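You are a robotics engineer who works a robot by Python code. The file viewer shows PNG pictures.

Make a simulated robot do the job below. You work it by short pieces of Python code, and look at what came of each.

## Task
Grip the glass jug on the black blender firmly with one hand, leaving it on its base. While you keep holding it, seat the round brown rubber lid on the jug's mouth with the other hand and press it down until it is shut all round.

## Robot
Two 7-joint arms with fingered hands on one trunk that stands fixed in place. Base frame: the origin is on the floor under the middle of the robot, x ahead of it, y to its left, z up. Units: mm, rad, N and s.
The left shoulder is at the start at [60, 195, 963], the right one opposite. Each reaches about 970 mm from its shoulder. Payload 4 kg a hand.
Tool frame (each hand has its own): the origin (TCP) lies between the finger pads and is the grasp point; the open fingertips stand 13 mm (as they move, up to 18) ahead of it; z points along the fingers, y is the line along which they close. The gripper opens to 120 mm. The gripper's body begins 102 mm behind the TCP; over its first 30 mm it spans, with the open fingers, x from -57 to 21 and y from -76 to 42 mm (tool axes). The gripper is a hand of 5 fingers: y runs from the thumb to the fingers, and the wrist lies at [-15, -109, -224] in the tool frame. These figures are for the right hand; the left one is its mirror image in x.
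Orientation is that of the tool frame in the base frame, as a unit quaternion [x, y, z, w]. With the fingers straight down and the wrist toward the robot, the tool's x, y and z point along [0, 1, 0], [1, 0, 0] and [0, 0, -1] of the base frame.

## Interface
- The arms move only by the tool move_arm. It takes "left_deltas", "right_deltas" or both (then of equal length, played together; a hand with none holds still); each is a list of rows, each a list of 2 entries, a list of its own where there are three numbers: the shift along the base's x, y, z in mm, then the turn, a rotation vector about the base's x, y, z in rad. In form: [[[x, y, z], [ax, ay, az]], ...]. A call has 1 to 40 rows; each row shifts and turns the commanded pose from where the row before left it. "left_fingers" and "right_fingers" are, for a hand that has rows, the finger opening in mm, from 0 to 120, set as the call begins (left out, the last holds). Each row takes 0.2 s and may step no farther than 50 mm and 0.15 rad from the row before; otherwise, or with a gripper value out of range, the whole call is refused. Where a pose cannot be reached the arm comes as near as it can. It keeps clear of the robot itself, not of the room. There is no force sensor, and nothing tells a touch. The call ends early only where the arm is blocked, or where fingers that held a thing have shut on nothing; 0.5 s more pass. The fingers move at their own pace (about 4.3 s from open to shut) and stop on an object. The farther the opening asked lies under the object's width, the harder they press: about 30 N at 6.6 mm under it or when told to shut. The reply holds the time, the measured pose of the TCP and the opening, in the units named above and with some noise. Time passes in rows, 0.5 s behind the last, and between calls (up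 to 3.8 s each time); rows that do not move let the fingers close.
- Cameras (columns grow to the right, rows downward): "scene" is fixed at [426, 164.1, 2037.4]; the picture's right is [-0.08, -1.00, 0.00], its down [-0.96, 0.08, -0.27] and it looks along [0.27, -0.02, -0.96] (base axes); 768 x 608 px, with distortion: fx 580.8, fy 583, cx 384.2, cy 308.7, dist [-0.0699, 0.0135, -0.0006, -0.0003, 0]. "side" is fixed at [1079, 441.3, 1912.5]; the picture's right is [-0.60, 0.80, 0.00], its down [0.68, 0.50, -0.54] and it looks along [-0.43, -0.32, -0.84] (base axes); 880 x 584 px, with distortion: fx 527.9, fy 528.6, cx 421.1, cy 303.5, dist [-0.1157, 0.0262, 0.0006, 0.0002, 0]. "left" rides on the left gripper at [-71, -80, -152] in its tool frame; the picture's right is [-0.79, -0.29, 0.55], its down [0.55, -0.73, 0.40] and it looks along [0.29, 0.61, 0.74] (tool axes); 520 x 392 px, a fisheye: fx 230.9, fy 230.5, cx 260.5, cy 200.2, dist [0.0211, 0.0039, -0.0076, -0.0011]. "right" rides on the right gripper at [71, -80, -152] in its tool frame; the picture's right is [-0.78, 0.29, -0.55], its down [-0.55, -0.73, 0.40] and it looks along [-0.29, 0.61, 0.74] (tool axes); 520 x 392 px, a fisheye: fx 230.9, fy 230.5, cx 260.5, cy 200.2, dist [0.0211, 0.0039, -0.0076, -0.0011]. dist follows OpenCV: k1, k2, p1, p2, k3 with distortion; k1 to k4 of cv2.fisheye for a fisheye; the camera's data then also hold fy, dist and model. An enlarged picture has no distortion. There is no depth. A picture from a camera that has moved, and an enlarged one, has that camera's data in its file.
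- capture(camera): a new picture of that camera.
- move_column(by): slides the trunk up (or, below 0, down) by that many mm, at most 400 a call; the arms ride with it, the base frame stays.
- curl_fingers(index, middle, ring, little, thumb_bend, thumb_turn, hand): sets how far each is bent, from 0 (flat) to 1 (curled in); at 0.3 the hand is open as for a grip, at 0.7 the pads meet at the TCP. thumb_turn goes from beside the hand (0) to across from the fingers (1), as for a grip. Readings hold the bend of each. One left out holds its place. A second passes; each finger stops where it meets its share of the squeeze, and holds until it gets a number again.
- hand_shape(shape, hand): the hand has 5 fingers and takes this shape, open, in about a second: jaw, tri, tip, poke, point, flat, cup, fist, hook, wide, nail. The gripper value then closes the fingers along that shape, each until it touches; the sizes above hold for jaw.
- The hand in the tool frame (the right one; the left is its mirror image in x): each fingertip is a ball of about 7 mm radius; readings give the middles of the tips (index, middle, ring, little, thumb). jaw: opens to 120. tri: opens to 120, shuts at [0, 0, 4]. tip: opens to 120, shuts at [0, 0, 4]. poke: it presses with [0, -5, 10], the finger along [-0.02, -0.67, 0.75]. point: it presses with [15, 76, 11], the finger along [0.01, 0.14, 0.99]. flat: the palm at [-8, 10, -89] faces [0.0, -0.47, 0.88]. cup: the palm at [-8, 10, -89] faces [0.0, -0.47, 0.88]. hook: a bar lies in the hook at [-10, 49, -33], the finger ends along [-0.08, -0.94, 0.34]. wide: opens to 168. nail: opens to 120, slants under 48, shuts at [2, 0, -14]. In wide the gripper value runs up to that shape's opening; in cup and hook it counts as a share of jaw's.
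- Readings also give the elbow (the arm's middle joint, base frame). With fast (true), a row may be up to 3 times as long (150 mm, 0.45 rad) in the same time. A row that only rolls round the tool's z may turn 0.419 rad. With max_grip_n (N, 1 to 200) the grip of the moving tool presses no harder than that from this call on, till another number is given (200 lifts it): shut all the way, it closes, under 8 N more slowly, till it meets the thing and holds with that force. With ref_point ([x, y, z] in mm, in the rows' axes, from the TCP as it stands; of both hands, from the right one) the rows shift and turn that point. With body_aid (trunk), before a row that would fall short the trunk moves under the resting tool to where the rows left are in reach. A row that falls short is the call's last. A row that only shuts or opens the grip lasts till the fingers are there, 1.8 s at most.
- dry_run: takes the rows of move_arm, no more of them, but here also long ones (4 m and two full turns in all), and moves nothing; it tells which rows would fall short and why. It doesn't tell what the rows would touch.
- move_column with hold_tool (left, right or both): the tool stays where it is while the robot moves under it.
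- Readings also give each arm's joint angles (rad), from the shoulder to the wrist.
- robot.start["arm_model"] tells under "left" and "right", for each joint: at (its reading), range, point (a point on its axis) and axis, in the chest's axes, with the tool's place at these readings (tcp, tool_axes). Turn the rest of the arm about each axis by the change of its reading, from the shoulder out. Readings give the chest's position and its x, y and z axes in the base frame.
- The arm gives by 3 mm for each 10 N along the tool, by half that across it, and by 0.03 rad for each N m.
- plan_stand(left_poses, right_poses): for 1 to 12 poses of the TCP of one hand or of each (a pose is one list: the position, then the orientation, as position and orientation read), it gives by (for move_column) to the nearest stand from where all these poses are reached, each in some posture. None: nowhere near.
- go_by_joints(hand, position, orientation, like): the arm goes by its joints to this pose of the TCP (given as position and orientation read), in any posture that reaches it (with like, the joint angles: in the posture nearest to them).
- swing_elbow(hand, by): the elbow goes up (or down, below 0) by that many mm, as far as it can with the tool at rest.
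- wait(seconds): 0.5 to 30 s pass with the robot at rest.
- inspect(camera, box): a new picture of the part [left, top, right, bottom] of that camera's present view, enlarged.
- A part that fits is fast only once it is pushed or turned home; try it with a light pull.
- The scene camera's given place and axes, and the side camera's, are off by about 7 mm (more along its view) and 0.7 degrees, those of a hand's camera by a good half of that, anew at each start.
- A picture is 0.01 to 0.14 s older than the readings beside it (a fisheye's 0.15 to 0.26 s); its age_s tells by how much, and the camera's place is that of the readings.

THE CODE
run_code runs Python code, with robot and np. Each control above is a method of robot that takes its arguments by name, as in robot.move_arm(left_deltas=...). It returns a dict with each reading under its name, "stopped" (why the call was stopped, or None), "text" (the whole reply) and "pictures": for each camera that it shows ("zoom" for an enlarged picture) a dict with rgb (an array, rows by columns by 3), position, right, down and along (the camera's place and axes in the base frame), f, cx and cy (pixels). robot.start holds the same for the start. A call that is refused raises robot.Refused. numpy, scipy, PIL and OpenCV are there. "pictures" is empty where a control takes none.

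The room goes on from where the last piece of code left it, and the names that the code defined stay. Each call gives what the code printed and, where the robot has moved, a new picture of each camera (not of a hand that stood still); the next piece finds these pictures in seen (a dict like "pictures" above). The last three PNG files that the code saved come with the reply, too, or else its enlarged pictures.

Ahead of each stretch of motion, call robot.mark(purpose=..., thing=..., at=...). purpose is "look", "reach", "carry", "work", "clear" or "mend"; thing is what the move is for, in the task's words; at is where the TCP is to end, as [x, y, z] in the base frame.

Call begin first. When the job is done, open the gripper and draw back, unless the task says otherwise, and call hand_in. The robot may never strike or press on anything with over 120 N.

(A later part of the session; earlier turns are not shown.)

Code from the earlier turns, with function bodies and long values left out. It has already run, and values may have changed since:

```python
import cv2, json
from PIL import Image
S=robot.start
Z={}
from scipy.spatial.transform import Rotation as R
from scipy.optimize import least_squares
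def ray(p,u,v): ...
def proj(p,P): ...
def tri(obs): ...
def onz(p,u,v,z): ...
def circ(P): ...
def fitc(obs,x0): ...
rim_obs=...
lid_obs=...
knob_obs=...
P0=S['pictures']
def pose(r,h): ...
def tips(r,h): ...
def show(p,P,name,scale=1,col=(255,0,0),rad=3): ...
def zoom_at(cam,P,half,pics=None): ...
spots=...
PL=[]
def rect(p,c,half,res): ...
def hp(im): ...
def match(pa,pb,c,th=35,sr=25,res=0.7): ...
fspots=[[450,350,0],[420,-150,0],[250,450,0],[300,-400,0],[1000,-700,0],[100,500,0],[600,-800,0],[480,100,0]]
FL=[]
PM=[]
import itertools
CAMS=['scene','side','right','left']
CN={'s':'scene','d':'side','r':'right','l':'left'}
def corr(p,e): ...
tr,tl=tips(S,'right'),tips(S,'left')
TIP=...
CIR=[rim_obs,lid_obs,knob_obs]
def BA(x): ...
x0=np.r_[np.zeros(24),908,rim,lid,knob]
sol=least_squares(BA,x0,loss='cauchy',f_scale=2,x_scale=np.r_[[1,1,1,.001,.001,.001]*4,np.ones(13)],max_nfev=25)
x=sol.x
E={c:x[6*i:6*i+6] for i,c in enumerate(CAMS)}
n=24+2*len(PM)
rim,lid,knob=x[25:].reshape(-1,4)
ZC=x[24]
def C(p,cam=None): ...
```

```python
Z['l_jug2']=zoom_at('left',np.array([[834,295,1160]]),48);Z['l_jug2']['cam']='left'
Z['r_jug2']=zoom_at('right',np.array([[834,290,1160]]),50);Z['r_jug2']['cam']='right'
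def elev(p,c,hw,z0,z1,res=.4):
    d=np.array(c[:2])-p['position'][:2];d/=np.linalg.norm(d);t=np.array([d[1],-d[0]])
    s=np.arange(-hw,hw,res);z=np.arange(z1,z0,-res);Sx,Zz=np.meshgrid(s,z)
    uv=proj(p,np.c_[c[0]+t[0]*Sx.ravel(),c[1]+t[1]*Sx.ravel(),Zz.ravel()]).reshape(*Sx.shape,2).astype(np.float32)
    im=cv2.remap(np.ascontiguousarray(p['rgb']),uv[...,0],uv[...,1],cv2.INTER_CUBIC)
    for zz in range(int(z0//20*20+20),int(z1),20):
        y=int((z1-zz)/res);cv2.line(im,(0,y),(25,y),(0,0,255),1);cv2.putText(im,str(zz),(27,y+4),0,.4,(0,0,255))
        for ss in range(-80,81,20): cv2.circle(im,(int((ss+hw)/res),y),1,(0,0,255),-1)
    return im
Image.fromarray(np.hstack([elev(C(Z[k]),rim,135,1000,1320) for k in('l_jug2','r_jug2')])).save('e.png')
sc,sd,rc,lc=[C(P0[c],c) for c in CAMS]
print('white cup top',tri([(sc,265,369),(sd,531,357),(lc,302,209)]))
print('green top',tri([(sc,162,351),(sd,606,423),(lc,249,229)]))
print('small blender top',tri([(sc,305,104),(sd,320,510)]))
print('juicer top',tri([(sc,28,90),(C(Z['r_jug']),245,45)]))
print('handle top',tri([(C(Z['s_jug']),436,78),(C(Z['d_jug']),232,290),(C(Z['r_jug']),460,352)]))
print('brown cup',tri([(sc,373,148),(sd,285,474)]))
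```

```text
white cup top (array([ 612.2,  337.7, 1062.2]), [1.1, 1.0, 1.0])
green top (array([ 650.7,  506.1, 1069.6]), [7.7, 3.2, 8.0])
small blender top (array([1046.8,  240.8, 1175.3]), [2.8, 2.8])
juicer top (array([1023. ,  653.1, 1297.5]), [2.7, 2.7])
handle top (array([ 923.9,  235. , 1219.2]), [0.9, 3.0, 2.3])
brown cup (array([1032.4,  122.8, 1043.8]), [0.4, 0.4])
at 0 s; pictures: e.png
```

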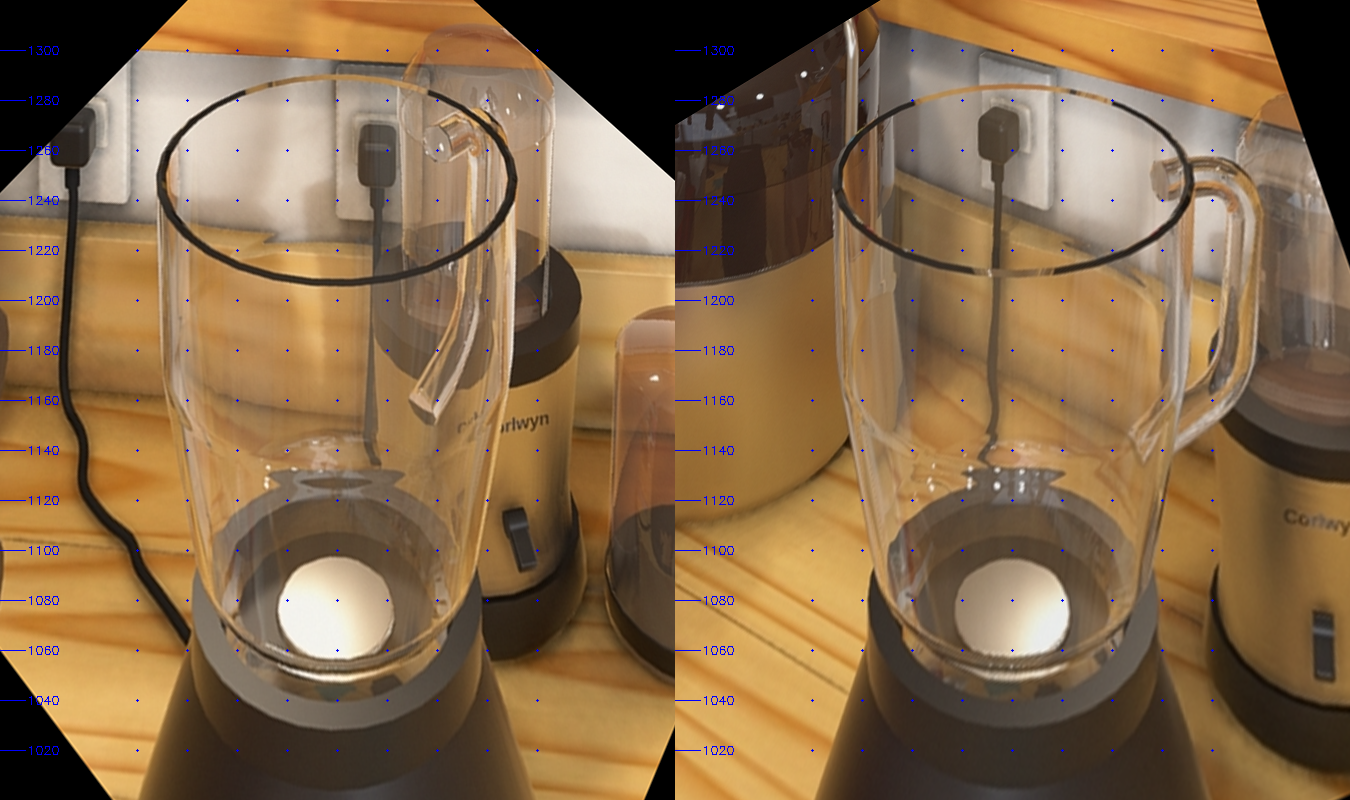

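```python
AM=S['arm_model']
def fk(h,q,full=False):
    m=AM[h];T=np.eye(4);pts=[]
    for i in range(7):
        a=np.array(m['axis'][i]);p=np.array(m['point'][i]);pts.append(T[:3,:3]@p+T[:3,3])
        Rr=R.from_rotvec(a/np.linalg.norm(a)*(q[i]-m['at'][i])).as_matrix();D=np.eye(4);D[:3,:3]=Rr;D[:3,3]=p-Rr@p;T=T@D
    P=T[:3,:3]@np.array(m['tcp'])+T[:3,3];M=T[:3,:3]@np.array(m['tool_axes']).T
    return (P,M,np.array(pts)) if full else (P,M)
def ik(h,P,Q,cz,q0):
    lo,hi=np.array(AM[h]['range']).T;ch=np.array([.5,1.6,cz])
    def f(q):
        p,M=fk(h,q);return np.r_[p+ch-P,300*(R.from_matrix(M)*Q.inv()).as_rotvec(),.3*(q-q0)]
    r=least_squares(f,np.clip(q0,lo+.05,hi-.05),bounds=(lo+.03,hi-.03));return r.x,np.linalg.norm(r.fun[:6])
DOWN=R.from_quat([.70711,.70711,0,0])
def Rz(d): return R.from_euler('z',d,degrees=True)
def Ry(d): return R.from_euler('y',d,degrees=True)
def Rx(d): return R.from_euler('x',d,degrees=True)
def side(h,az,pitch=0):
    xx=np.array([0,0,1. if h=='right' else -1]);z=np.array([1.,0,0])
    return Rz(az)*Ry(pitch)*R.from_matrix(np.array([xx,np.cross(z,xx),z]).T)
qL=np.array(S['left_joint angles']);qR=np.array(S['right_joint angles'])
top=np.array([834,295,1278.])
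for yaw in (-60,-30,0,20):
  for ty,tx in [(0,0),(0,8),(0,15),(-10,8),(10,8),(20,0),(-20,0)]:
    Q=Rz(yaw)*DOWN*Ry(ty)*Rx(-tx)
    q,e=ik('left',top,Q,1168,qL);w=top+Q.apply([15,-109,-224])
    print('L top',yaw,ty,tx,round(e,1),q.round(2),round(np.linalg.norm(w-[60,195,1168])))
for az in (25,30,35,40,50):
    P=np.array([834,295,1150.]);q,e=ik('right',P,side('right',az),1168,qR);print('R side',az,round(e,1),q.round(2))
pr,Qr=pose(S,'right')
for n,o in dict(thumb_ip=[(C(Z['d_rt']),684,133),(C(Z['s_rt']),401,501),(C(Z['r_t']),278,370)],thumb_mcp=[(C(Z['d_rt']),665,62),(C(Z['s_rt']),421,448),(C(Z['r_t']),376,300)],
   idx_dip=[(C(Z['d_rt']),462,349),(C(Z['r_t']),355,38)],idx_pip=[(C(Z['d_rt']),470,256),(C(Z['s_rt']),333,78)],idx_mcp=[(C(Z['d_rt']),528,66),(C(Z['s_rt']),386,146)]).items():
    X,e=tri(o);print(n,Qr.inv().apply(X-pr).round(1),e)
```

```text
L top -60 0 0 83.7 [ 0.22  1.11  1.88  0.39 -1.57  1.59 -0.87] 830
L top -60 0 8 73.0 [ 0.26  1.13  2.01  0.39 -1.57  1.56 -0.88] 817
L top -60 0 15 64.0 [ 0.29  1.15  2.12  0.39 -1.57  1.53 -0.9 ] 805
L top -60 -10 8 97.3 [ 0.27  1.15  2.08  0.39 -1.57  1.62 -0.77] 847
L top -60 10 8 47.5 [ 0.24  1.12  1.94  0.39 -1.57  1.49 -0.98] 784
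L top -60 20 0 27.8 [ 0.18  1.09  1.73  0.39 -1.57  1.44 -1.03] 759
L top -60 -20 0 134.7 [ 0.26  1.15  2.06  0.39 -1.57  1.73 -0.67] 891
L top -30 0 0 46.1 [ 0.18  1.08  1.62  0.39 -1.57  1.42 -0.4 ] 782
L top -30 0 8 25.4 [ 0.21  1.09  1.71  0.39 -1.57  1.35 -0.43] 755
L top -30 0 15 7.9 [ 0.24  1.1   1.8   0.39 -1.57  1.3  -0.47] 732
L top -30 -10 8 41.8 [ 0.25  1.11  1.85  0.39 -1.57  1.4  -0.36] 777
L top -30 10 8 7.7 [ 0.17  1.07  1.58  0.39 -1.57  1.3  -0.49] 732
L top -30 20 0 7.9 [ 0.09  1.06  1.32  0.39 -1.57  1.3  -0.48] 732
L top -30 -20 0 79.1 [ 0.27  1.12  1.91  0.39 -1.57  1.51 -0.27] 824
L top 0 0 0 23.7 [ 0.11  1.05  1.27  0.39 -1.57  1.33  0.14] 753
L top 0 0 8 0.0 [ 0.02  0.93  0.51  0.42 -0.84  1.1   0.09] 719
L top 0 0 15 0.0 [ 0.09  0.69  0.35  0.91 -0.77  0.74  0.26] 689
L top 0 -10 8 0.5 [ 0.17  1.06  1.41  0.39 -1.54  1.25  0.16] 723
L top 0 10 8 0.0 [-0.01  0.86  0.38  0.61 -0.92  1.02  0.15] 714
L top 0 20 0 14.8 [-0.02  1.06  0.9   0.39 -1.57  1.3   0.09] 741
L top 0 -20 0 29.3 [ 0.23  1.08  1.63  0.39 -1.57  1.35  0.2 ] 760
L top 20 0 0 21.0 [ 0.04  1.04  1.02  0.39 -1.57  1.35  0.51] 749
L top 20 0 8 0.0 [-0.06  0.88  0.28  0.58 -0.97  1.08  0.57] 715
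L top 20 0 15 0.0 [-0.04  0.7   0.19  0.99 -1.09  0.82  0.83] 686
L top 20 -10 8 0.0 [ 0.01  0.79  0.28  0.73 -0.83  0.95  0.64] 706
L top 20 10 8 1.5 [-0.04  1.06  0.79  0.39 -1.56  1.28  0.49] 724
L top 20 20 0 33.5 [-0.08  1.08  0.68  0.39 -1.57  1.38  0.44] 766
L top 20 -20 0 5.4 [ 0.17  1.05  1.36  0.39 -1.57  1.3   0.56] 729
R side 25 36.4 [-0.8   2.03 -2.54  0.33  0.88  0.81  2.97]
R side 30 30.7 [-0.78  2.03 -2.54  0.34  0.88  0.73  2.97]
R side 35 0.0 [-0.54  1.54  0.63  0.53  0.57 -0.96  0.14]
R side 40 0.0 [-0.52  1.47  0.49  0.64  0.63 -0.88  0.24]
R side 50 0.0 [-0.52  1.38  0.3   0.77  0.61 -0.69  0.46]
thumb_ip [  0.9 -57.3 -22.3] [0.2, 0.7, 0.6]
thumb_mcp [  3.2 -43.2 -56.7] [1.2, 1.2, 1.7]
idx_dip [  7.2  68.4 -15.6] [0.4, 0.4]
idx_pip [  9.3  63.8 -47.7] [0.1, 0.1]
idx_mcp [ 12.   34.8 -96.1] [0.4, 0.4]
at 0 s; pictures: none, as the robot has not moved
```

```python
def pl(P,Q): return [float(v) for v in list(P)+list(Q.as_quat())]
for tx in (6,8,10,12,14):
  for z in (1272,1290):
    r=robot.plan_stand(left_poses=[pl([834,295,z],Rz(13)*DOWN*Rx(-tx))]);print('L',tx,z,r['text'][:150].replace('\n',' '))
for az in (30,35,40):
  for z in (1150,1182):
    Q=side('right',az);P=np.array([833.7,295,z])-Q.apply([0,3,3])
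    r=robot.plan_stand(right_poses=[pl(P,Q)]);print('R',az,z,r['text'][:150].replace('\n',' '))
print((DOWN*Rx(-10)).apply([0,0,1]))
for tx in (20,40,50):
    r=robot.plan_stand(right_poses=[pl([834,295,1280],Rz(30)*DOWN*Rx(-tx))]);print('R top',tx,r['text'][:150].replace('\n',' '))
```

```text
L 6 1272 by: None
L 6 1290 by: None
L 8 1272 by: None
L 8 1290 by: None
L 10 1272 by: None
L 10 1290 by: None
L 12 1272 by: None
L 12 1290 by: None
L 14 1272 by: None
L 14 1290 by: None
R 30 1150 by: None
R 30 1182 by: None
R 35 1150 by: None
R 35 1182 by: None
R 40 1150 by: 100.0
R 40 1182 by: 200.0
[ 0.1736  0.     -0.9848]
R top 20 by: None
R top 40 by: None
R top 50 by: None
at 0 s; pictures: scene, side
```

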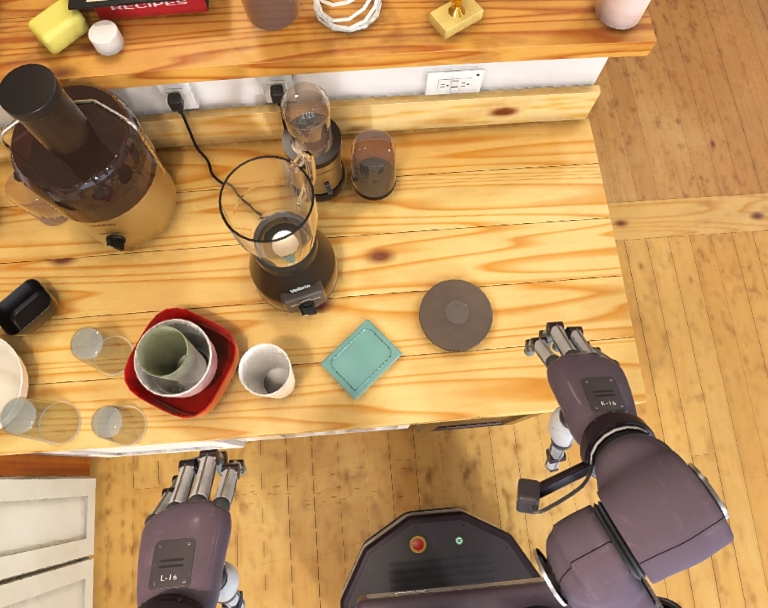

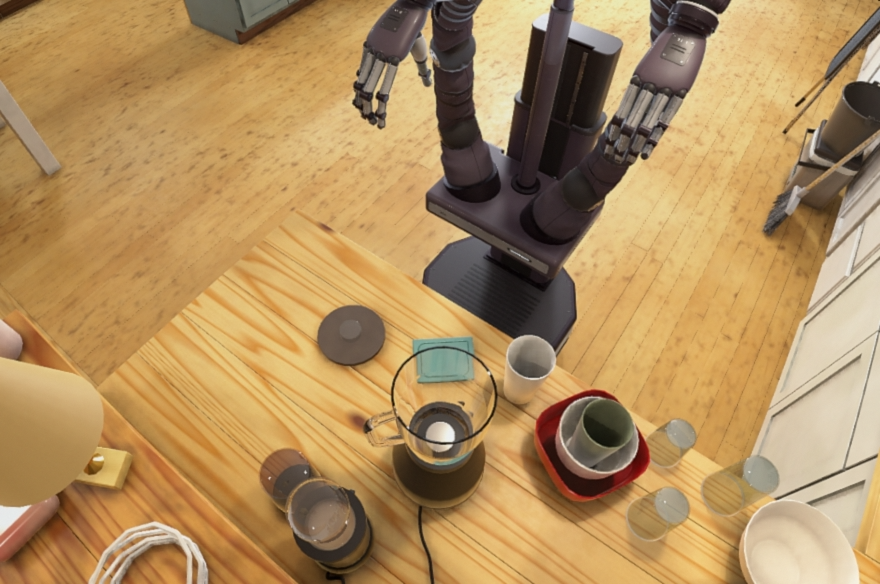

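```python
def rowto(P0_,Q0,P,Q): return [[float(v) for v in np.array(P)-P0_],[float(v) for v in (Q*Q0.inv()).as_rotvec()]]
pL,QL=pose(S,'left');pR,QR=pose(S,'right')
for tx in (6,8,10,12,14,16,18,22):
    Q=Rz(13)*DOWN*Rx(-tx);P=np.array([834,295,1283.])
    w=np.linalg.norm(P+Q.apply([15,-109,-224])-[60,195,1168])
    r=robot.dry_run(left_deltas=[rowto(pL,QL,P-[0,0,205],Q)]);print('L',tx,round(w),r['text'][:420].replace('\n',' '),'|',robot.plan_stand(left_poses=[pl(P,Q)])['text'])
for tx in (45,55,65):
    Q=Rz(30)*DOWN*Rx(-tx);P=np.array([834,295,1283.])
    w=np.linalg.norm(P+Q.apply([-15,-109,-224])-[60,-195,1168])
    r=robot.dry_run(right_deltas=[rowto(pR,QR,P-[0,0,205],Q)]);print('R',tx,round(w),r['text'][:420].replace('\n',' '))
```

```text
L 6 725 left hand would fall short: row 1 (row 1: the arm is stretched; short by 6.0 mm and 0.0 rad; the last pose is in reach with the trunk moved by 150.0 mm; with body_aid the robot looks for a place from which the rows are in reach) left fingertips at the last pose, as now bent (base frame): [[900.0, 304.0, 1081.0], [896.0, 321.0, 1081.0], [893.0, 337.0, 1086.0], [889.0, 352.0, 1104.0], [769.0, 280.0, 1069.0]] | by: None
L 8 717 every row is in reach left fingertips at the last pose, as now bent (base frame): [[900.0, 304.0, 1083.0], [896.0, 321.0, 1083.0], [893.0, 337.0, 1088.0], [888.0, 351.0, 1106.0], [769.0, 280.0, 1067.0]] | by: None
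L 10 708 every row is in reach left fingertips at the last pose, as now bent (base frame): [[900.0, 304.0, 1085.0], [896.0, 320.0, 1085.0], [892.0, 337.0, 1090.0], [887.0, 351.0, 1108.0], [769.0, 280.0, 1065.0]] | by: None
L 12 700 every row is in reach left fingertips at the last pose, as now bent (base frame): [[900.0, 304.0, 1088.0], [896.0, 320.0, 1088.0], [892.0, 337.0, 1093.0], [886.0, 351.0, 1111.0], [770.0, 280.0, 1063.0]] | by: None
L 14 691 every row is in reach left fingertips at the last pose, as now bent (base frame): [[899.0, 304.0, 1090.0], [895.0, 320.0, 1090.0], [891.0, 337.0, 1095.0], [885.0, 351.0, 1113.0], [770.0, 280.0, 1060.0]] | by: None
L 16 683 every row is in reach left fingertips at the last pose, as now bent (base frame): [[899.0, 304.0, 1092.0], [895.0, 320.0, 1092.0], [891.0, 337.0, 1097.0], [883.0, 350.0, 1115.0], [771.0, 280.0, 1058.0]] | by: 200.0
L 18 675 every row is in reach left fingertips at the last pose, as now bent (base frame): [[898.0, 304.0, 1095.0], [894.0, 320.0, 1095.0], [890.0, 337.0, 1100.0], [882.0, 350.0, 1117.0], [772.0, 281.0, 1056.0]] | by: 200.0
L 22 658 every row is in reach left fingertips at the last pose, as now bent (base frame): [[897.0, 303.0, 1099.0], [893.0, 320.0, 1099.0], [888.0, 336.0, 1104.0], [879.0, 349.0, 1121.0], [774.0, 281.0, 1051.0]] | by: 200.0
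R 45 708 every row is in reach right fingertips at the last pose, as now bent (base frame): [[874.0, 325.0, 1124.0], [882.0, 310.0, 1124.0], [888.0, 294.0, 1128.0], [885.0, 275.0, 1142.0], [793.0, 272.0, 1031.0]]
R 55 687 every row is in reach right fingertips at the last pose, as now bent (base frame): [[866.0, 321.0, 1132.0], [875.0, 306.0, 1132.0], [880.0, 290.0, 1136.0], [875.0, 270.0, 1147.0], [801.0, 276.0, 1024.0]]
R 65 676 every row is in reach right fingertips at the last pose, as now bent (base frame): [[858.0, 316.0, 1139.0], [866.0, 301.0, 1139.0], [871.0, 285.0, 1142.0], [865.0, 264.0, 1150.0], [810.0, 281.0, 1018.0]]
at 0 s; pictures: scene, side
```

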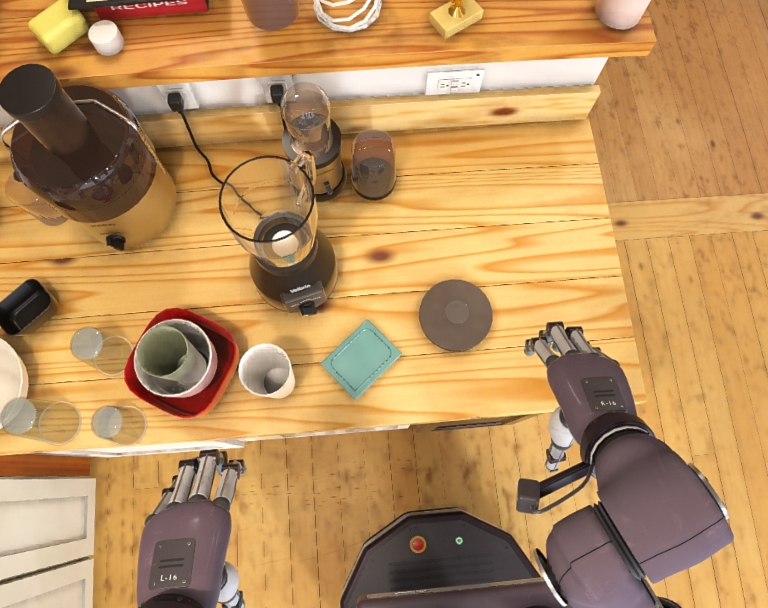

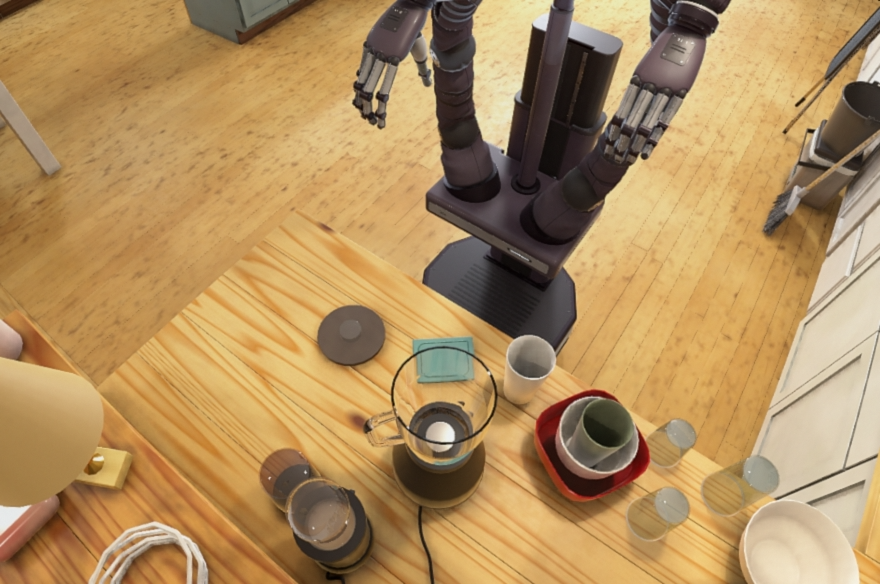

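```python
from scipy.interpolate import CubicSpline
from scipy.spatial.transform import Slerp
CMD={'left':pose(S,'left'),'right':pose(S,'right')}
def path(h,wps,n=None,step=38,turn=.12,ts=None):
    Ps=np.array([CMD[h][0]]+[np.array(w[0],float) for w in wps]);Qs=R.concatenate([CMD[h][1]]+[w[1] for w in wps])
    if ts is None:
        d=np.maximum(np.linalg.norm(np.diff(Ps,axis=0),axis=1)/step,(Qs[1:]*Qs[:-1].inv()).magnitude()/turn)+1e-6
        ts=np.r_[0,np.cumsum(d)]/d.sum();n=n or max(3,int(np.ceil(d.sum()*1.35)))
    u=np.linspace(0,1,n+1);u=.35*u+.65*(3*u*u-2*u**3);u=np.clip(u,0,1)
    return CubicSpline(ts,Ps,bc_type='natural')(u),Slerp(ts,Qs)(u)
def rows(PQ):
    P,Q=PQ;return [rowto(P[i],Q[i],P[i+1],Q[i+1]) for i in range(len(P)-1)]
def rep(r,hs=('left','right')):
    global LAST;LAST=r
    print('t',r['clock'],'stopped',r['stopped'],'chest',r.get('chest position'))
    for h in hs:
        p,q=pose(r,h);print(h,p,'err',(p-CMD[h][0]).round(1),np.degrees((q*CMD[h][1].inv()).as_rotvec()).round(2),'w',r[h+'_grip_width'],'bend',r[h+'_bend'],'\n  q',r[h+'_joint angles'],'elbow',r[h+'_elbow'],'\n  tips',r[h+'_fingertips'],'\n  base',tips(r,h).round(1).tolist())
def go(left=None,right=None,**kw):
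    a={h+'_deltas':rows(v) for h,v in(('left',left),('right',right)) if v is not None}
    r=robot.move_arm(**a,**kw)
    for h,v in(('left',left),('right',right)):
        if v is not None: CMD[h]=(v[0][-1],v[1][-1]) if not r['stopped'] else pose(r,h)
    rep(r);return r
Qp=Rz(-5)*DOWN*Rx(-10)
pre=np.array([718.,-21,978])
pa=path('left',[([480,205,1185],Rz(-3)*DOWN*Rx(-6)),([650,40,1035],Qp),(pre,Qp)])
d=robot.dry_run(left_deltas=rows(pa));print(len(pa[0]),d['text'][:300])
if 'every row' in d['text']:
    robot.mark(purpose='reach',thing='round brown rubber lid',at=[718,-21,942])
    robot.hand_shape(shape='tri',hand='left')
    r=go(left=pa,left_fingers=66)
```

```text
25 every row is in reach
left fingertips at the last pose, as now bent (base frame): [[783.0, -33.0, 985.0], [785.0, -16.0, 985.0], [786.0, 1.0, 991.0], [785.0, 16.0, 1008.0], [652.0, -16.0, 965.0]]
t 6.9 stopped None chest [1.8, 0.4, 962.8]
left [716.8 -20.8 979.6] err [-1.2  0.2  1.6] [ 0.01 -0.15  0.12] w 64.4 bend [0.48, 0.48, 0.95, 0.96, 0.49, 1.0] 
  q [-0.253, 0.602, 0.325, 1.635, -1.386, 0.695, 1.269] elbow [278.0, 222.5, 1241.4] 
  tips [[-7.5, 40.9, 4.8], [9.2, 39.6, 5.1], [22.4, -10.0, -65.8], [36.5, -11.2, -73.5], [0.1, -40.4, 3.4]] 
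  base [[757.1, -31.8, 982.1], [757.3, -15.0, 981.6], [697.3, 3.3, 1042.6], [696.0, 17.6, 1050.0], [677.8, -17.4, 969.1]]
right [ 488.6  -39.5 1367.9] err [0.6 0.  1.7] [0. 0. 0.] w 119.6 bend [0.3, 0.3, 0.3, 0.3, 0.3, 0.97] 
  q [-0.862, 0.534, 0.211, 0.476, -0.883, 1.885, 0.52] elbow [192.6, -140.4, 1288.5] 
  tips [[6.6, 66.5, 5.5], [-10.8, 67.2, 5.1], [-27.5, 68.6, 0.0], [-42.5, 68.8, -18.5], [0.0, -66.9, 2.2]] 
  base [[555.1, -32.9, 1362.3], [555.8, -50.3, 1362.7], [557.2, -67.0, 1367.8], [557.4, -82.0, 1386.2], [421.7, -39.5, 1365.8]]
at 7 s; pictures: scene, left, side
```

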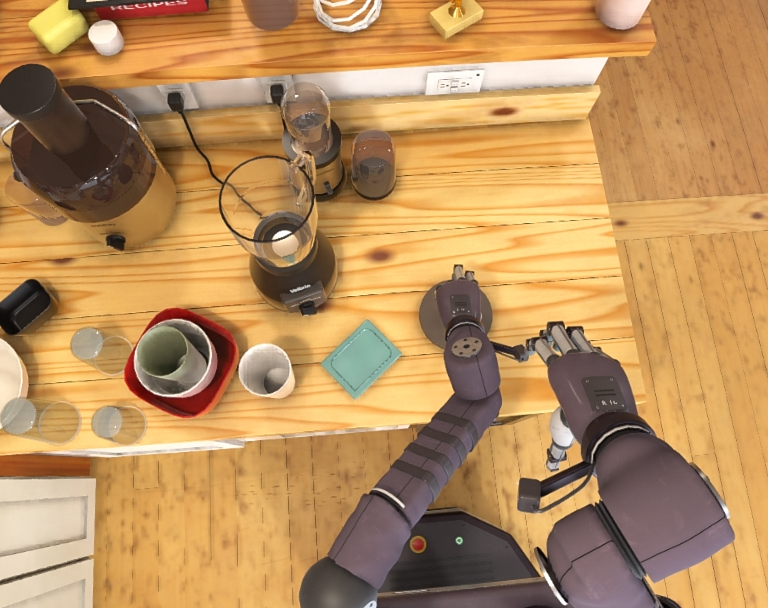

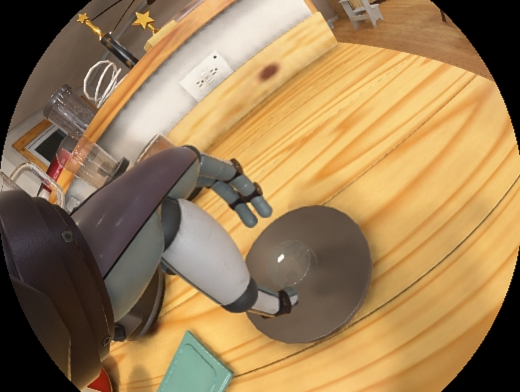

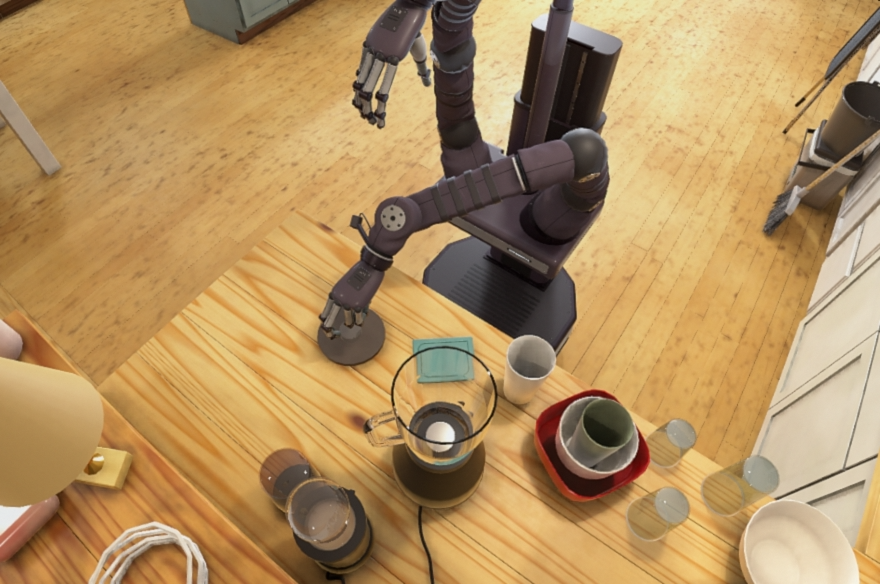

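```python
def ring(c,r,z,n=36):
    a=np.linspace(0,2*np.pi,n,endpoint=False);return np.c_[c[0]+r*np.cos(a),c[1]+r*np.sin(a),np.full(n,z)]
def ins(k,box):
    Z[k]=robot.inspect(camera=CN[k[0]],box=box)['pictures']['zoom'];Z[k]['cam']=CN[k[0]];return C(Z[k])
M=np.vstack([ring(lid,lid[3],lid[2]),ring(lid,lid[3],ZC),ring(knob,knob[3],knob[2],18),tips(LAST,'left')[[0,1,4]]])
show(ins('l_a',[225,185,390,355]),M,'a.png',2,(0,255,0),2)
show(ins('d_a',[300,285,400,375]),M,'b.png',1,(0,255,0),2)
show(ins('r_a',[150,175,235,250]),M,'c.png',1,(0,255,0),2)
```

```text
at 7 s; pictures: a.png, b.png, c.png
```

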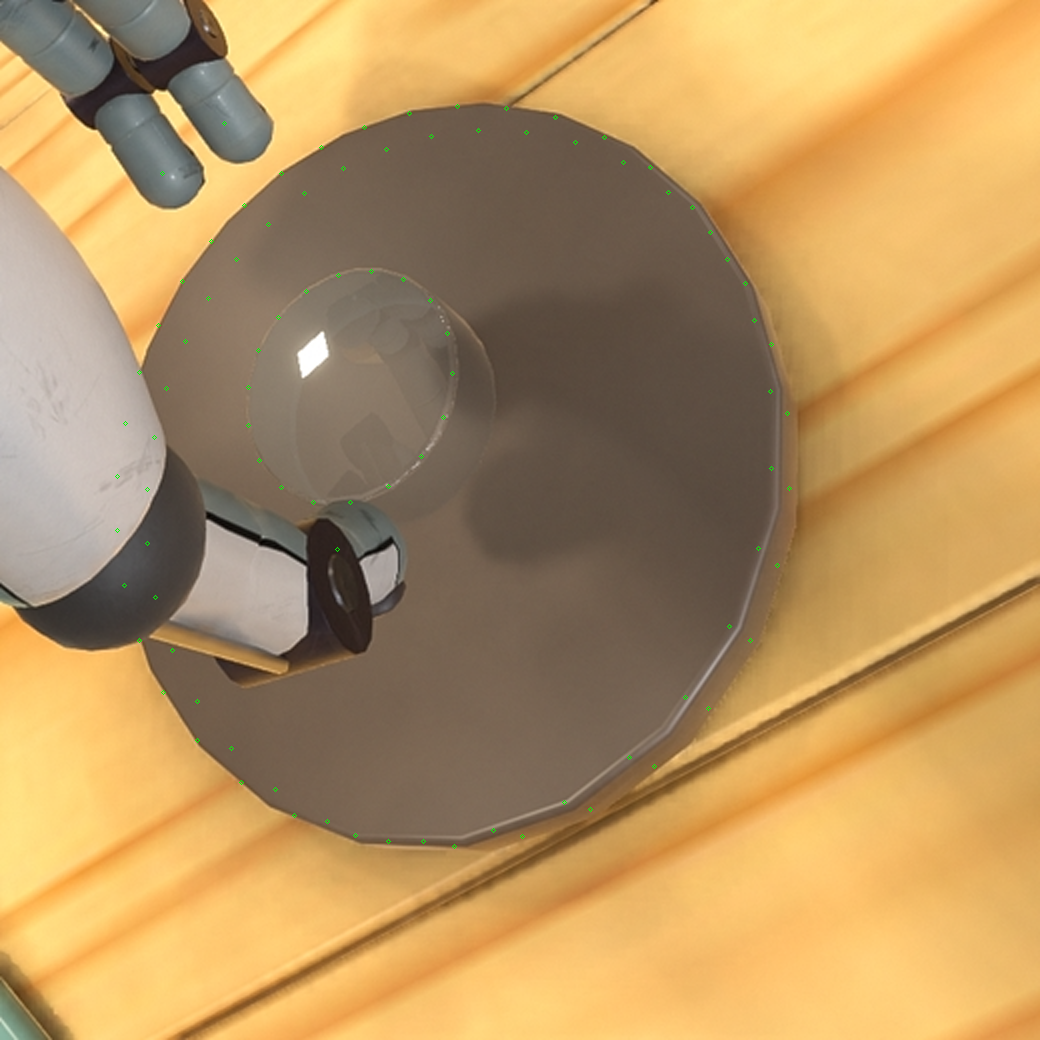

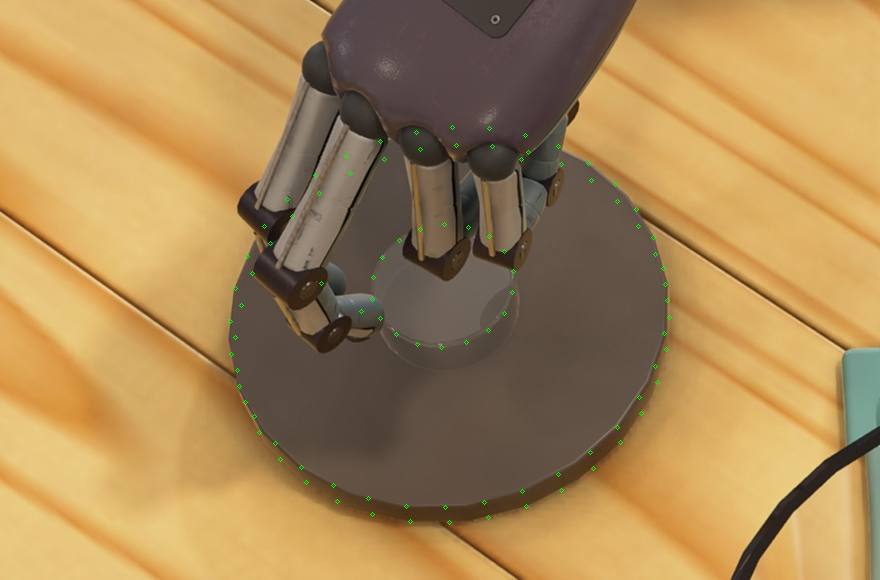

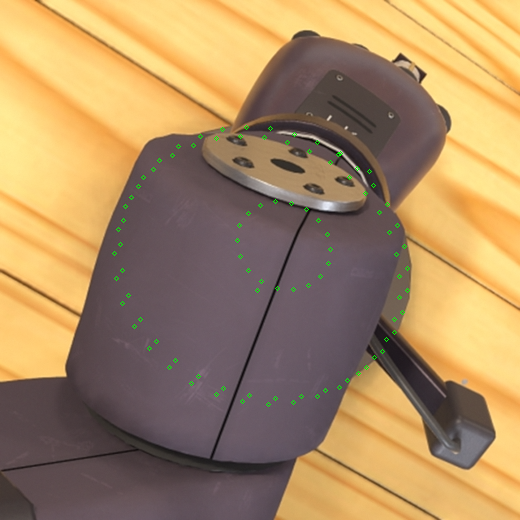

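```python
h2=lambda L:[((u+.5)/2-.5,(v+.5)/2-.5) for u,v in L]
lid_obs.append((Z['l_a'],h2([(485,103),(405,111),(325,144),(250,199),(190,268),(565,114),(637,147),(699,203),(748,283),(780,395),(778,510),(742,628),(672,735),(572,808),(462,843),(358,839),(266,804),(196,742),(152,668)])))
knob_obs.append((Z['l_a'],h2([(365,267),(247,400),(458,375),(330,502),(430,295),(425,455),(280,310),(275,483)])))
x0=sol.x
sol=least_squares(BA,x0,loss='cauchy',f_scale=2,x_scale=np.r_[[1,1,1,.001,.001,.001]*4,np.ones(13)],max_nfev=25)
x=sol.x;E={c:x[6*i:6*i+6] for i,c in enumerate(CAMS)};rim,lid,knob=x[25:].reshape(-1,4);ZC=x[24]
print(E);print(ZC,x[25:].reshape(-1,4))
T=np.array([[-7.5,29.5,4.8],[9.2,29.5,5.1],[0,-30,3.6]])
for ty in (0,10,13,16,19,22):
  for tx in np.arange(0,12,.5):
    Q=DOWN*Rx(-tx)*Ry(-ty);w=Q.apply([15,-109,-224]);t=Q.apply(T)
    zt=rim[2]+6+11.3+8.5-t[:,2].min();c=(t[:2,:2].mean(0)+t[2,:2])/2
    D=np.hypot(np.linalg.norm(rim[:2]-[60,195])-np.linalg.norm(w[:2]-c),zt+w[2]-1168)
    if D<710:
        yaw=7.4-np.degrees(np.arctan2(-w[1],-w[0]));Qy=Rz(yaw)*Q;P=np.r_[rim[:2]-Rz(yaw).apply(np.r_[c,0])[:2],zt]
        print(ty,tx,round(D),(t[:,2]-t[:,2].min()).round(1),'yaw',round(yaw),P.round(0),ik('left',P,Qy,1168,np.array(LAST['left_joint angles']))[0].round(2),robot.dry_run(left_deltas=[rowto(*CMD['left'],P-[0,0,205],Qy)])['text'][:60].replace('\n',' '));break
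```

```text
{'scene': array([ 4.0805, -4.1566, -1.4252,  0.0005,  0.0104, -0.0056]), 'side': array([ 0.2691, -0.4765, -1.798 ,  0.0063, -0.0049, -0.0026]), 'right': array([-3.3898,  0.4136,  0.2327,  0.0031,  0.0064, -0.0029]), 'left': array([-2.1332,  0.6138, -6.0305,  0.0036,  0.0037, -0.0045])}
913.8709873295358 [[ 833.5138  294.2711 1253.1043   69.7645]
 [ 719.1849  -20.3745  925.1714   73.4673]
 [ 719.39    -20.1467  942.9366   23.5756]]
0 10.0 709 [9.2 8.9 0. ] yaw 13 [ 833.  294. 1288.] [ 0.08  0.82  0.56  0.73 -1.14  1.03  0.55] every row is in reach left fingertips at the last pose, as n
10 7.5 709 [7.9 4.7 0. ] yaw 29 [ 833.  294. 1286.] [ 0.06  0.81  0.51  0.73 -1.13  1.06  0.85] every row is in reach left fingertips at the last pose, as n
13 6.0 709 [6.7 2.7 0. ] yaw 34 [ 833.  295. 1286.] [ 0.06  0.82  0.49  0.73 -1.13  1.08  0.95] every row is in reach left fingertips at the last pose, as n
16 4.5 709 [5.6 0.7 0. ] yaw 39 [ 833.  295. 1285.] [ 0.06  0.81  0.47  0.74 -1.12  1.09  1.05] every row is in reach left fingertips at the last pose, as n
19 2.5 709 [5.7 0.  1.8] yaw 44 [ 833.  295. 1285.] [ 0.05  0.81  0.46  0.74 -1.11  1.11  1.16] every row is in reach left fingertips at the last pose, as n
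22 0.0 710 [6.5 0.  4.8] yaw 49 [ 833.  295. 1287.] [ 0.04  0.81  0.45  0.73 -1.1   1.13  1.26] every row is in reach left fingertips at the last pose, as n
at 7 s; pictures: scene, side
```

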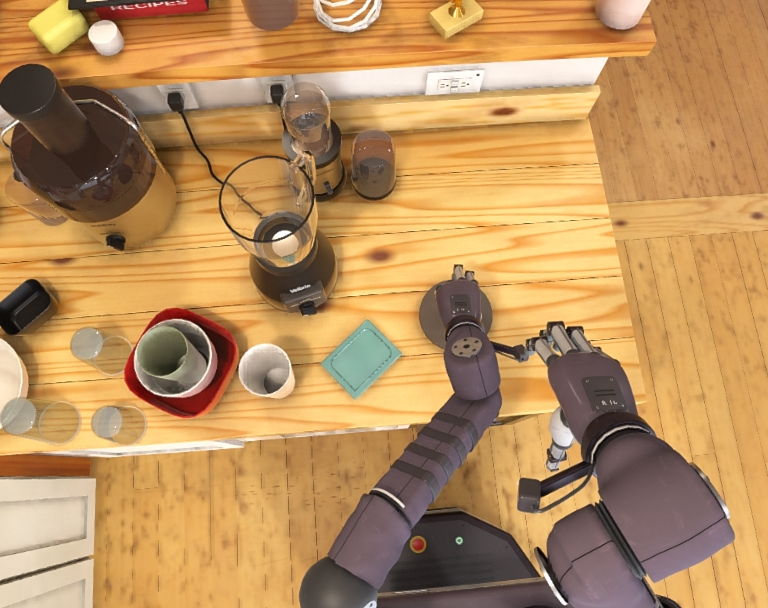

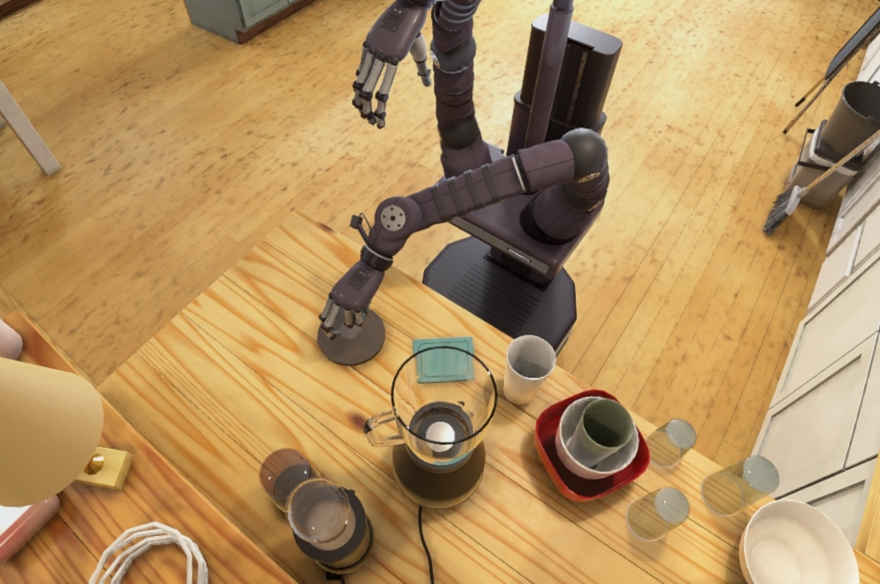

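```python
QG=DOWN*Rx(-4.5)*Ry(-16)
Qp=Rz(0)*QG;t=Qp.apply(T);c=(t[:2,:2].mean(0)+t[2,:2])/2
Pg=np.r_[knob[:2]-c,lid[2]+8.2-t[:,2].min()];print(Pg)
r=go(left=path('left',[(Pg+[0,0,10],Qp),(Pg,Qp)],n=6,ts=[0,.68,1]))
def still(h,n): return (np.repeat(CMD[h][0][None],n+1,0),R.concatenate([CMD[h][1]]*(n+1)))
if not r['stopped'] and np.linalg.norm(pose(r,'left')[0]-Pg)<3:
    r=go(left=still('left',1),left_fingers=0)
    show(ins('l_b',[190,150,390,350]),tips(LAST,'left')[[0,1,4]],'a.png',2,(0,255,0),2)
    show(ins('d_b',[300,285,400,375]),tips(LAST,'left')[[0,1,4]],'b.png',1,(0,255,0),2)
```

```text
[719.3076 -19.3769 939.175 ]
t 8.4 stopped None chest [1.8, 0.5, 962.9]
left [719.9 -18.9 943.6] err [0.6 0.5 4.4] [-0.02 -0.04 -0.26] w 64.4 bend [0.48, 0.48, 0.95, 0.96, 0.49, 1.0] 
  q [-0.129, 0.613, 0.365, 1.66, -1.23, 0.508, 1.311] elbow [287.4, 244.9, 1229.2] 
  tips [[-7.5, 40.9, 4.8], [9.2, 39.6, 5.1], [22.4, -10.0, -65.8], [36.5, -11.2, -73.5], [0.1, -40.4, 3.4]] 
  base [[760.8, -27.6, 944.3], [760.0, -11.6, 939.3], [705.6, 20.9, 999.7], [704.2, 36.5, 1003.1], [679.9, -19.6, 937.1]]
right [ 488.5  -39.3 1368. ] err [0.5 0.2 1.8] [-0.16  0.    0.  ] w 119.6 bend [0.3, 0.3, 0.3, 0.3, 0.3, 0.97] 
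  q [-0.862, 0.534, 0.211, 0.476, -0.883, 1.885, 0.52] elbow [192.6, -140.4, 1288.5] 
  tips [[6.6, 66.5, 5.5], [-10.8, 67.2, 5.1], [-27.5, 68.6, 0.0], [-42.5, 68.8, -18.5], [0.0, -66.9, 2.2]] 
  base [[555.0, -32.7, 1362.4], [555.7, -50.1, 1362.8], [557.1, -66.8, 1367.9], [557.3, -81.8, 1386.5], [421.6, -39.3, 1365.9]]
at 8 s; pictures: scene, left, side
```

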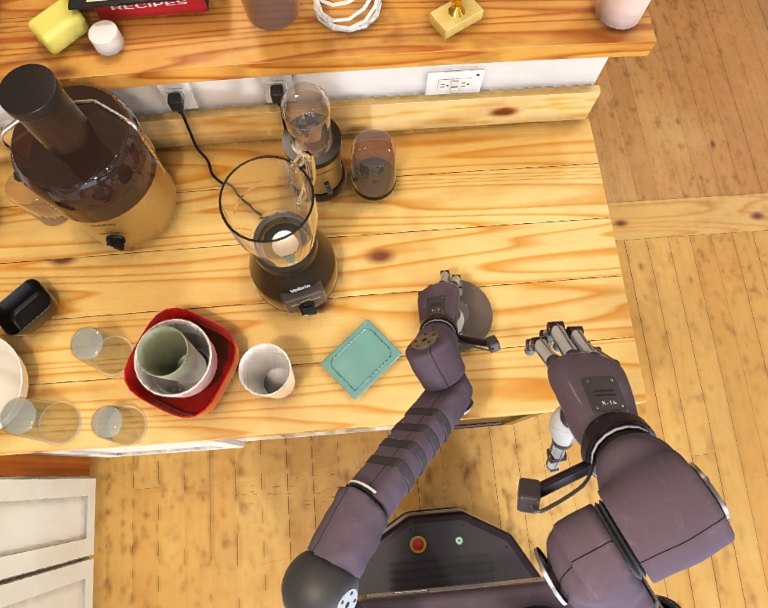

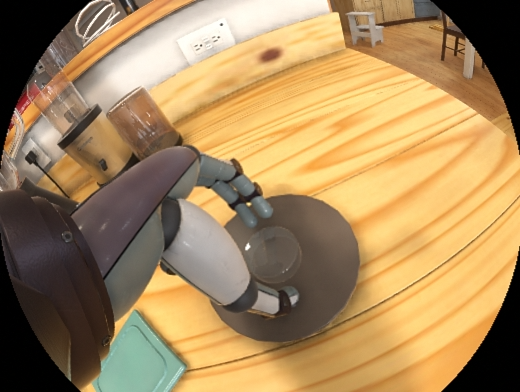

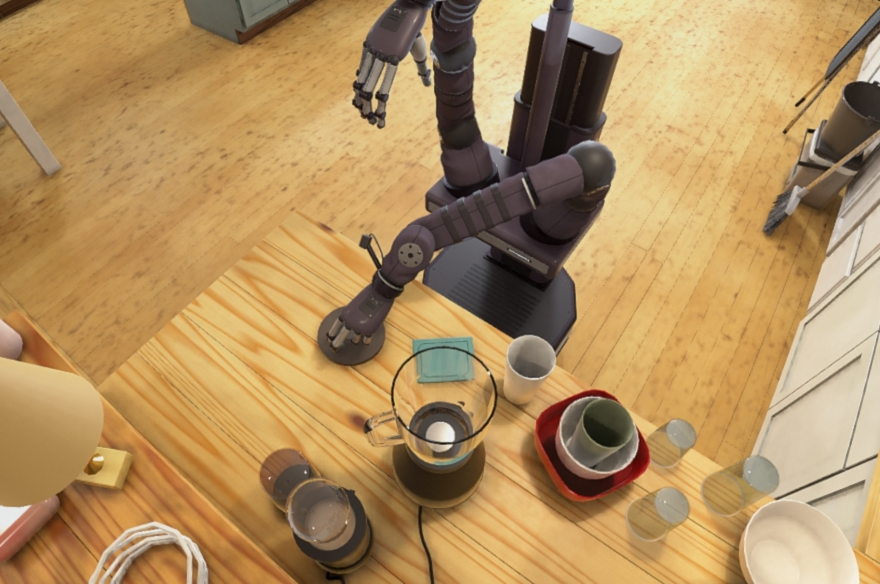

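```python
print(LAST['text'][:400])
tp=tips(LAST,'left')[[0,1,4]];sh=tp.copy();sh[:,2]=lid[2]
M=np.vstack([ring(lid,lid[3],lid[2]),ring(knob,knob[3],knob[2],18),tp,sh])
show(ins('l_b',[200,180,370,350]),M,'a.png',2,(0,255,0),2)
show(ins('d_b',[310,300,390,370]),M,'b.png',1,(0,255,0),2)
r=robot.capture(camera='left');print(r['text'][:600]);print(r['pictures']['left']['position'],seen['left']['position'])
```

```text
clock: 8.4
left_position: [719.9, -18.9, 943.6]
left_orientation: [0.705, 0.694, -0.071, 0.126]
left_grip_width: 64.4
left_shape: tri
left_bend: [0.48, 0.48, 0.95, 0.96, 0.49, 1.0]
left_fingertips: [[-7.5, 40.9, 4.8], [9.2, 39.6, 5.1], [22.4, -10.0, -65.8], [36.5, -11.2, -73.5], [0.1, -40.4, 3.4]]
left_joint angles: [-0.129, 0.613, 0.365, 1.66, -1.23, 0.508, 1.311]
left_elbow: [287.4, 244.9, 1229.
taken
[ 626.2  -44.9 1102.5] [ 626.2  -44.9 1102.5]
at 8 s; pictures: a.png, b.png
```

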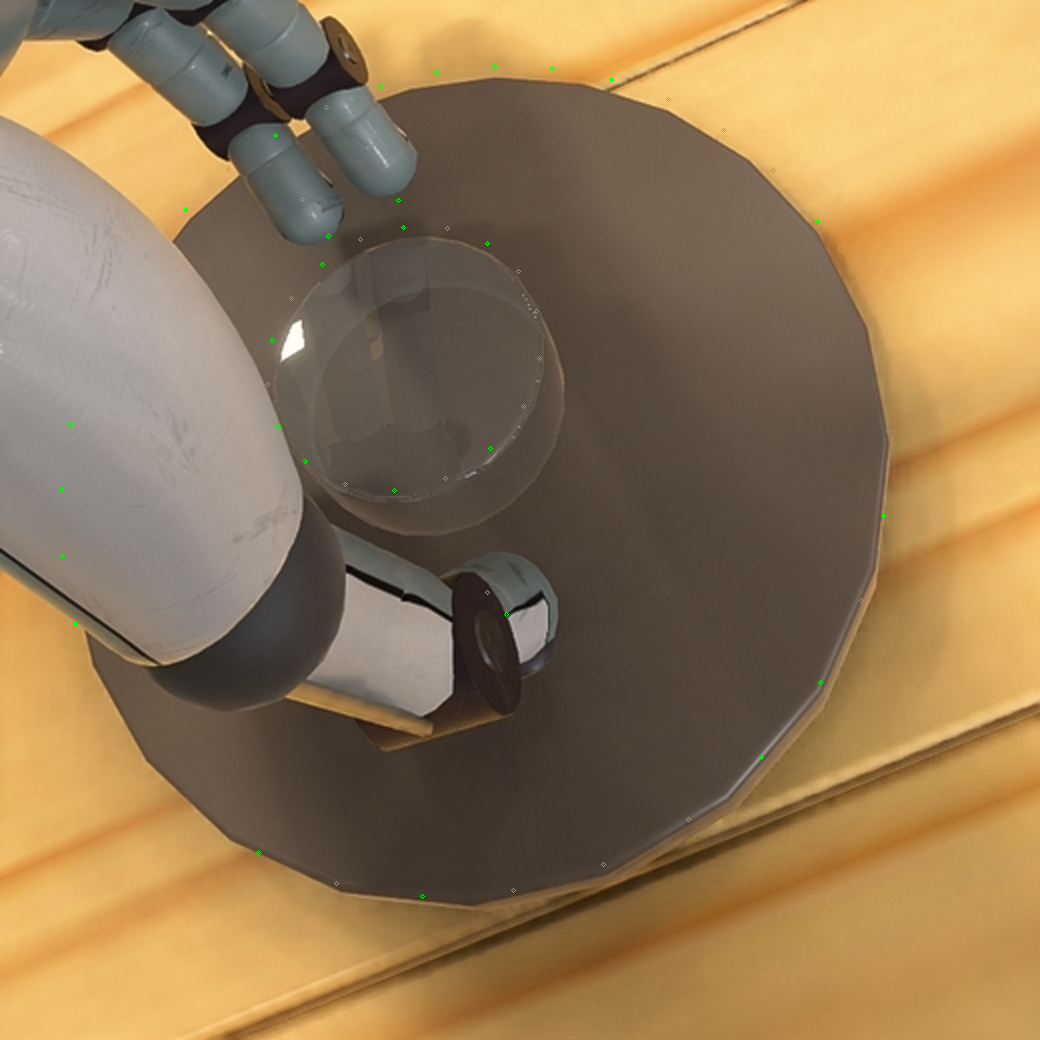

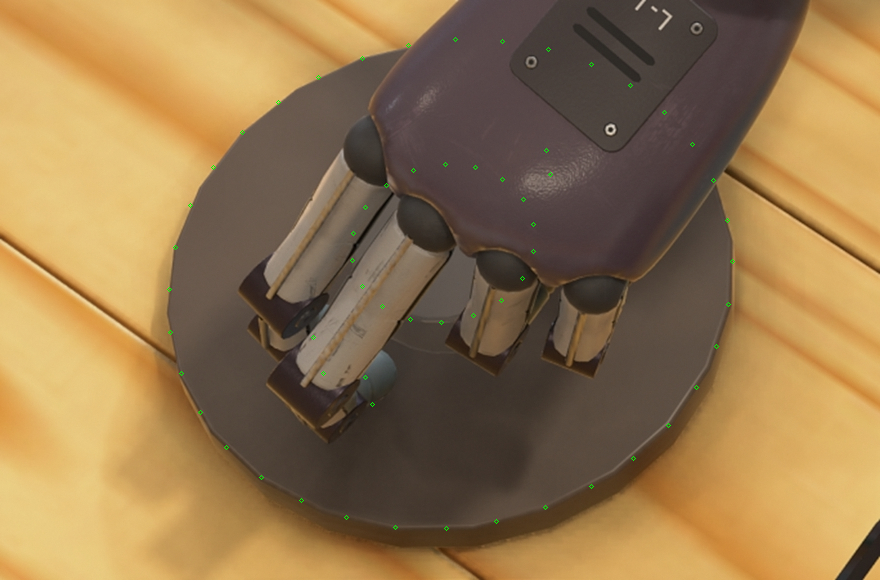

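```python
for q,ch in [(S['left_joint angles'],S['chest position']),([-0.253, 0.602, 0.325, 1.635, -1.386, 0.695, 1.269],[1.8,.4,962.8]),(LAST['left_joint angles'],LAST['chest position'])]:
    print(fk('left',q)[0]+ch)
ob=h2([(495,77),(590,85),(672,112),(748,160),(820,235),(867,328),(888,445),(872,570),(822,690),(728,800),(605,873),(470,905),(340,890),(232,838),(147,760),(93,668),(190,222),(405,91)])
ok=h2([(425,237),(275,390),(545,350),(385,502),(530,305),(478,472),(320,278),(310,470)])
for z in (922,924,926,928): print(z,np.round(circ([onz(C(Z['l_b']),u,v,z) for u,v in ob]),2),np.round(circ([onz(C(Z['l_a']),u,v,z) for u,v in lid_obs[-1][1]]),2),np.round(circ([onz(C(Z['l_b']),u,v,z+17.8) for u,v in ok]),2))
```

```text
[ 375.4483  310.6434 1410.6158]
[716.184  -20.6511 980.3422]
[717.3447 -19.6726 944.5561]
922 [718.58 -20.07  73.48   0.19] [721.   -19.4   74.78   0.23] [718.98 -19.8   23.58   0.32]
924 [717.54 -20.32  72.69   0.19] [719.8  -20.04  74.02   0.23] [717.83 -20.08  23.3    0.32]
926 [716.5  -20.57  71.9    0.18] [718.6  -20.67  73.26   0.23] [716.67 -20.36  23.02   0.31]
928 [715.46 -20.82  71.1    0.18] [717.4  -21.31  72.5    0.22] [715.52 -20.64  22.73   0.31]
at 8 s; pictures: none, as the robot has not moved
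```

```python
r=robot.wait(seconds=0.5);rep(r,['left']);print(fk('left',r['left_joint angles'])[0]+r['chest position'])
show(ins('l_c',[200,180,370,350]),M,'a.png',2,(0,255,0),2);print(Z['l_c']['age_s'])
```

```text
t 8.9 stopped None chest [1.7, 0.5, 962.8]
left [719.8 -18.8 943.2] err [0.5 0.6 4. ] [ 0.14  0.28 -0.3 ] w 66.5 bend [0.48, 0.48, 0.95, 0.96, 0.48, 1.0] 
  q [-0.127, 0.614, 0.367, 1.658, -1.227, 0.51, 1.307] elbow [287.4, 244.9, 1229.2] 
  tips [[-7.5, 40.9, 4.8], [9.2, 39.6, 5.1], [22.4, -10.0, -65.8], [36.5, -11.2, -73.5], [-1.3, -40.9, 4.3]] 
  base [[760.7, -27.6, 943.6], [759.9, -11.6, 938.7], [705.8, 20.8, 999.5], [704.5, 36.5, 1002.9], [679.3, -21.0, 936.4]]
[717.5435 -19.0358 944.2345]
0.234
at 9 s; pictures: scene, side, a.png
```

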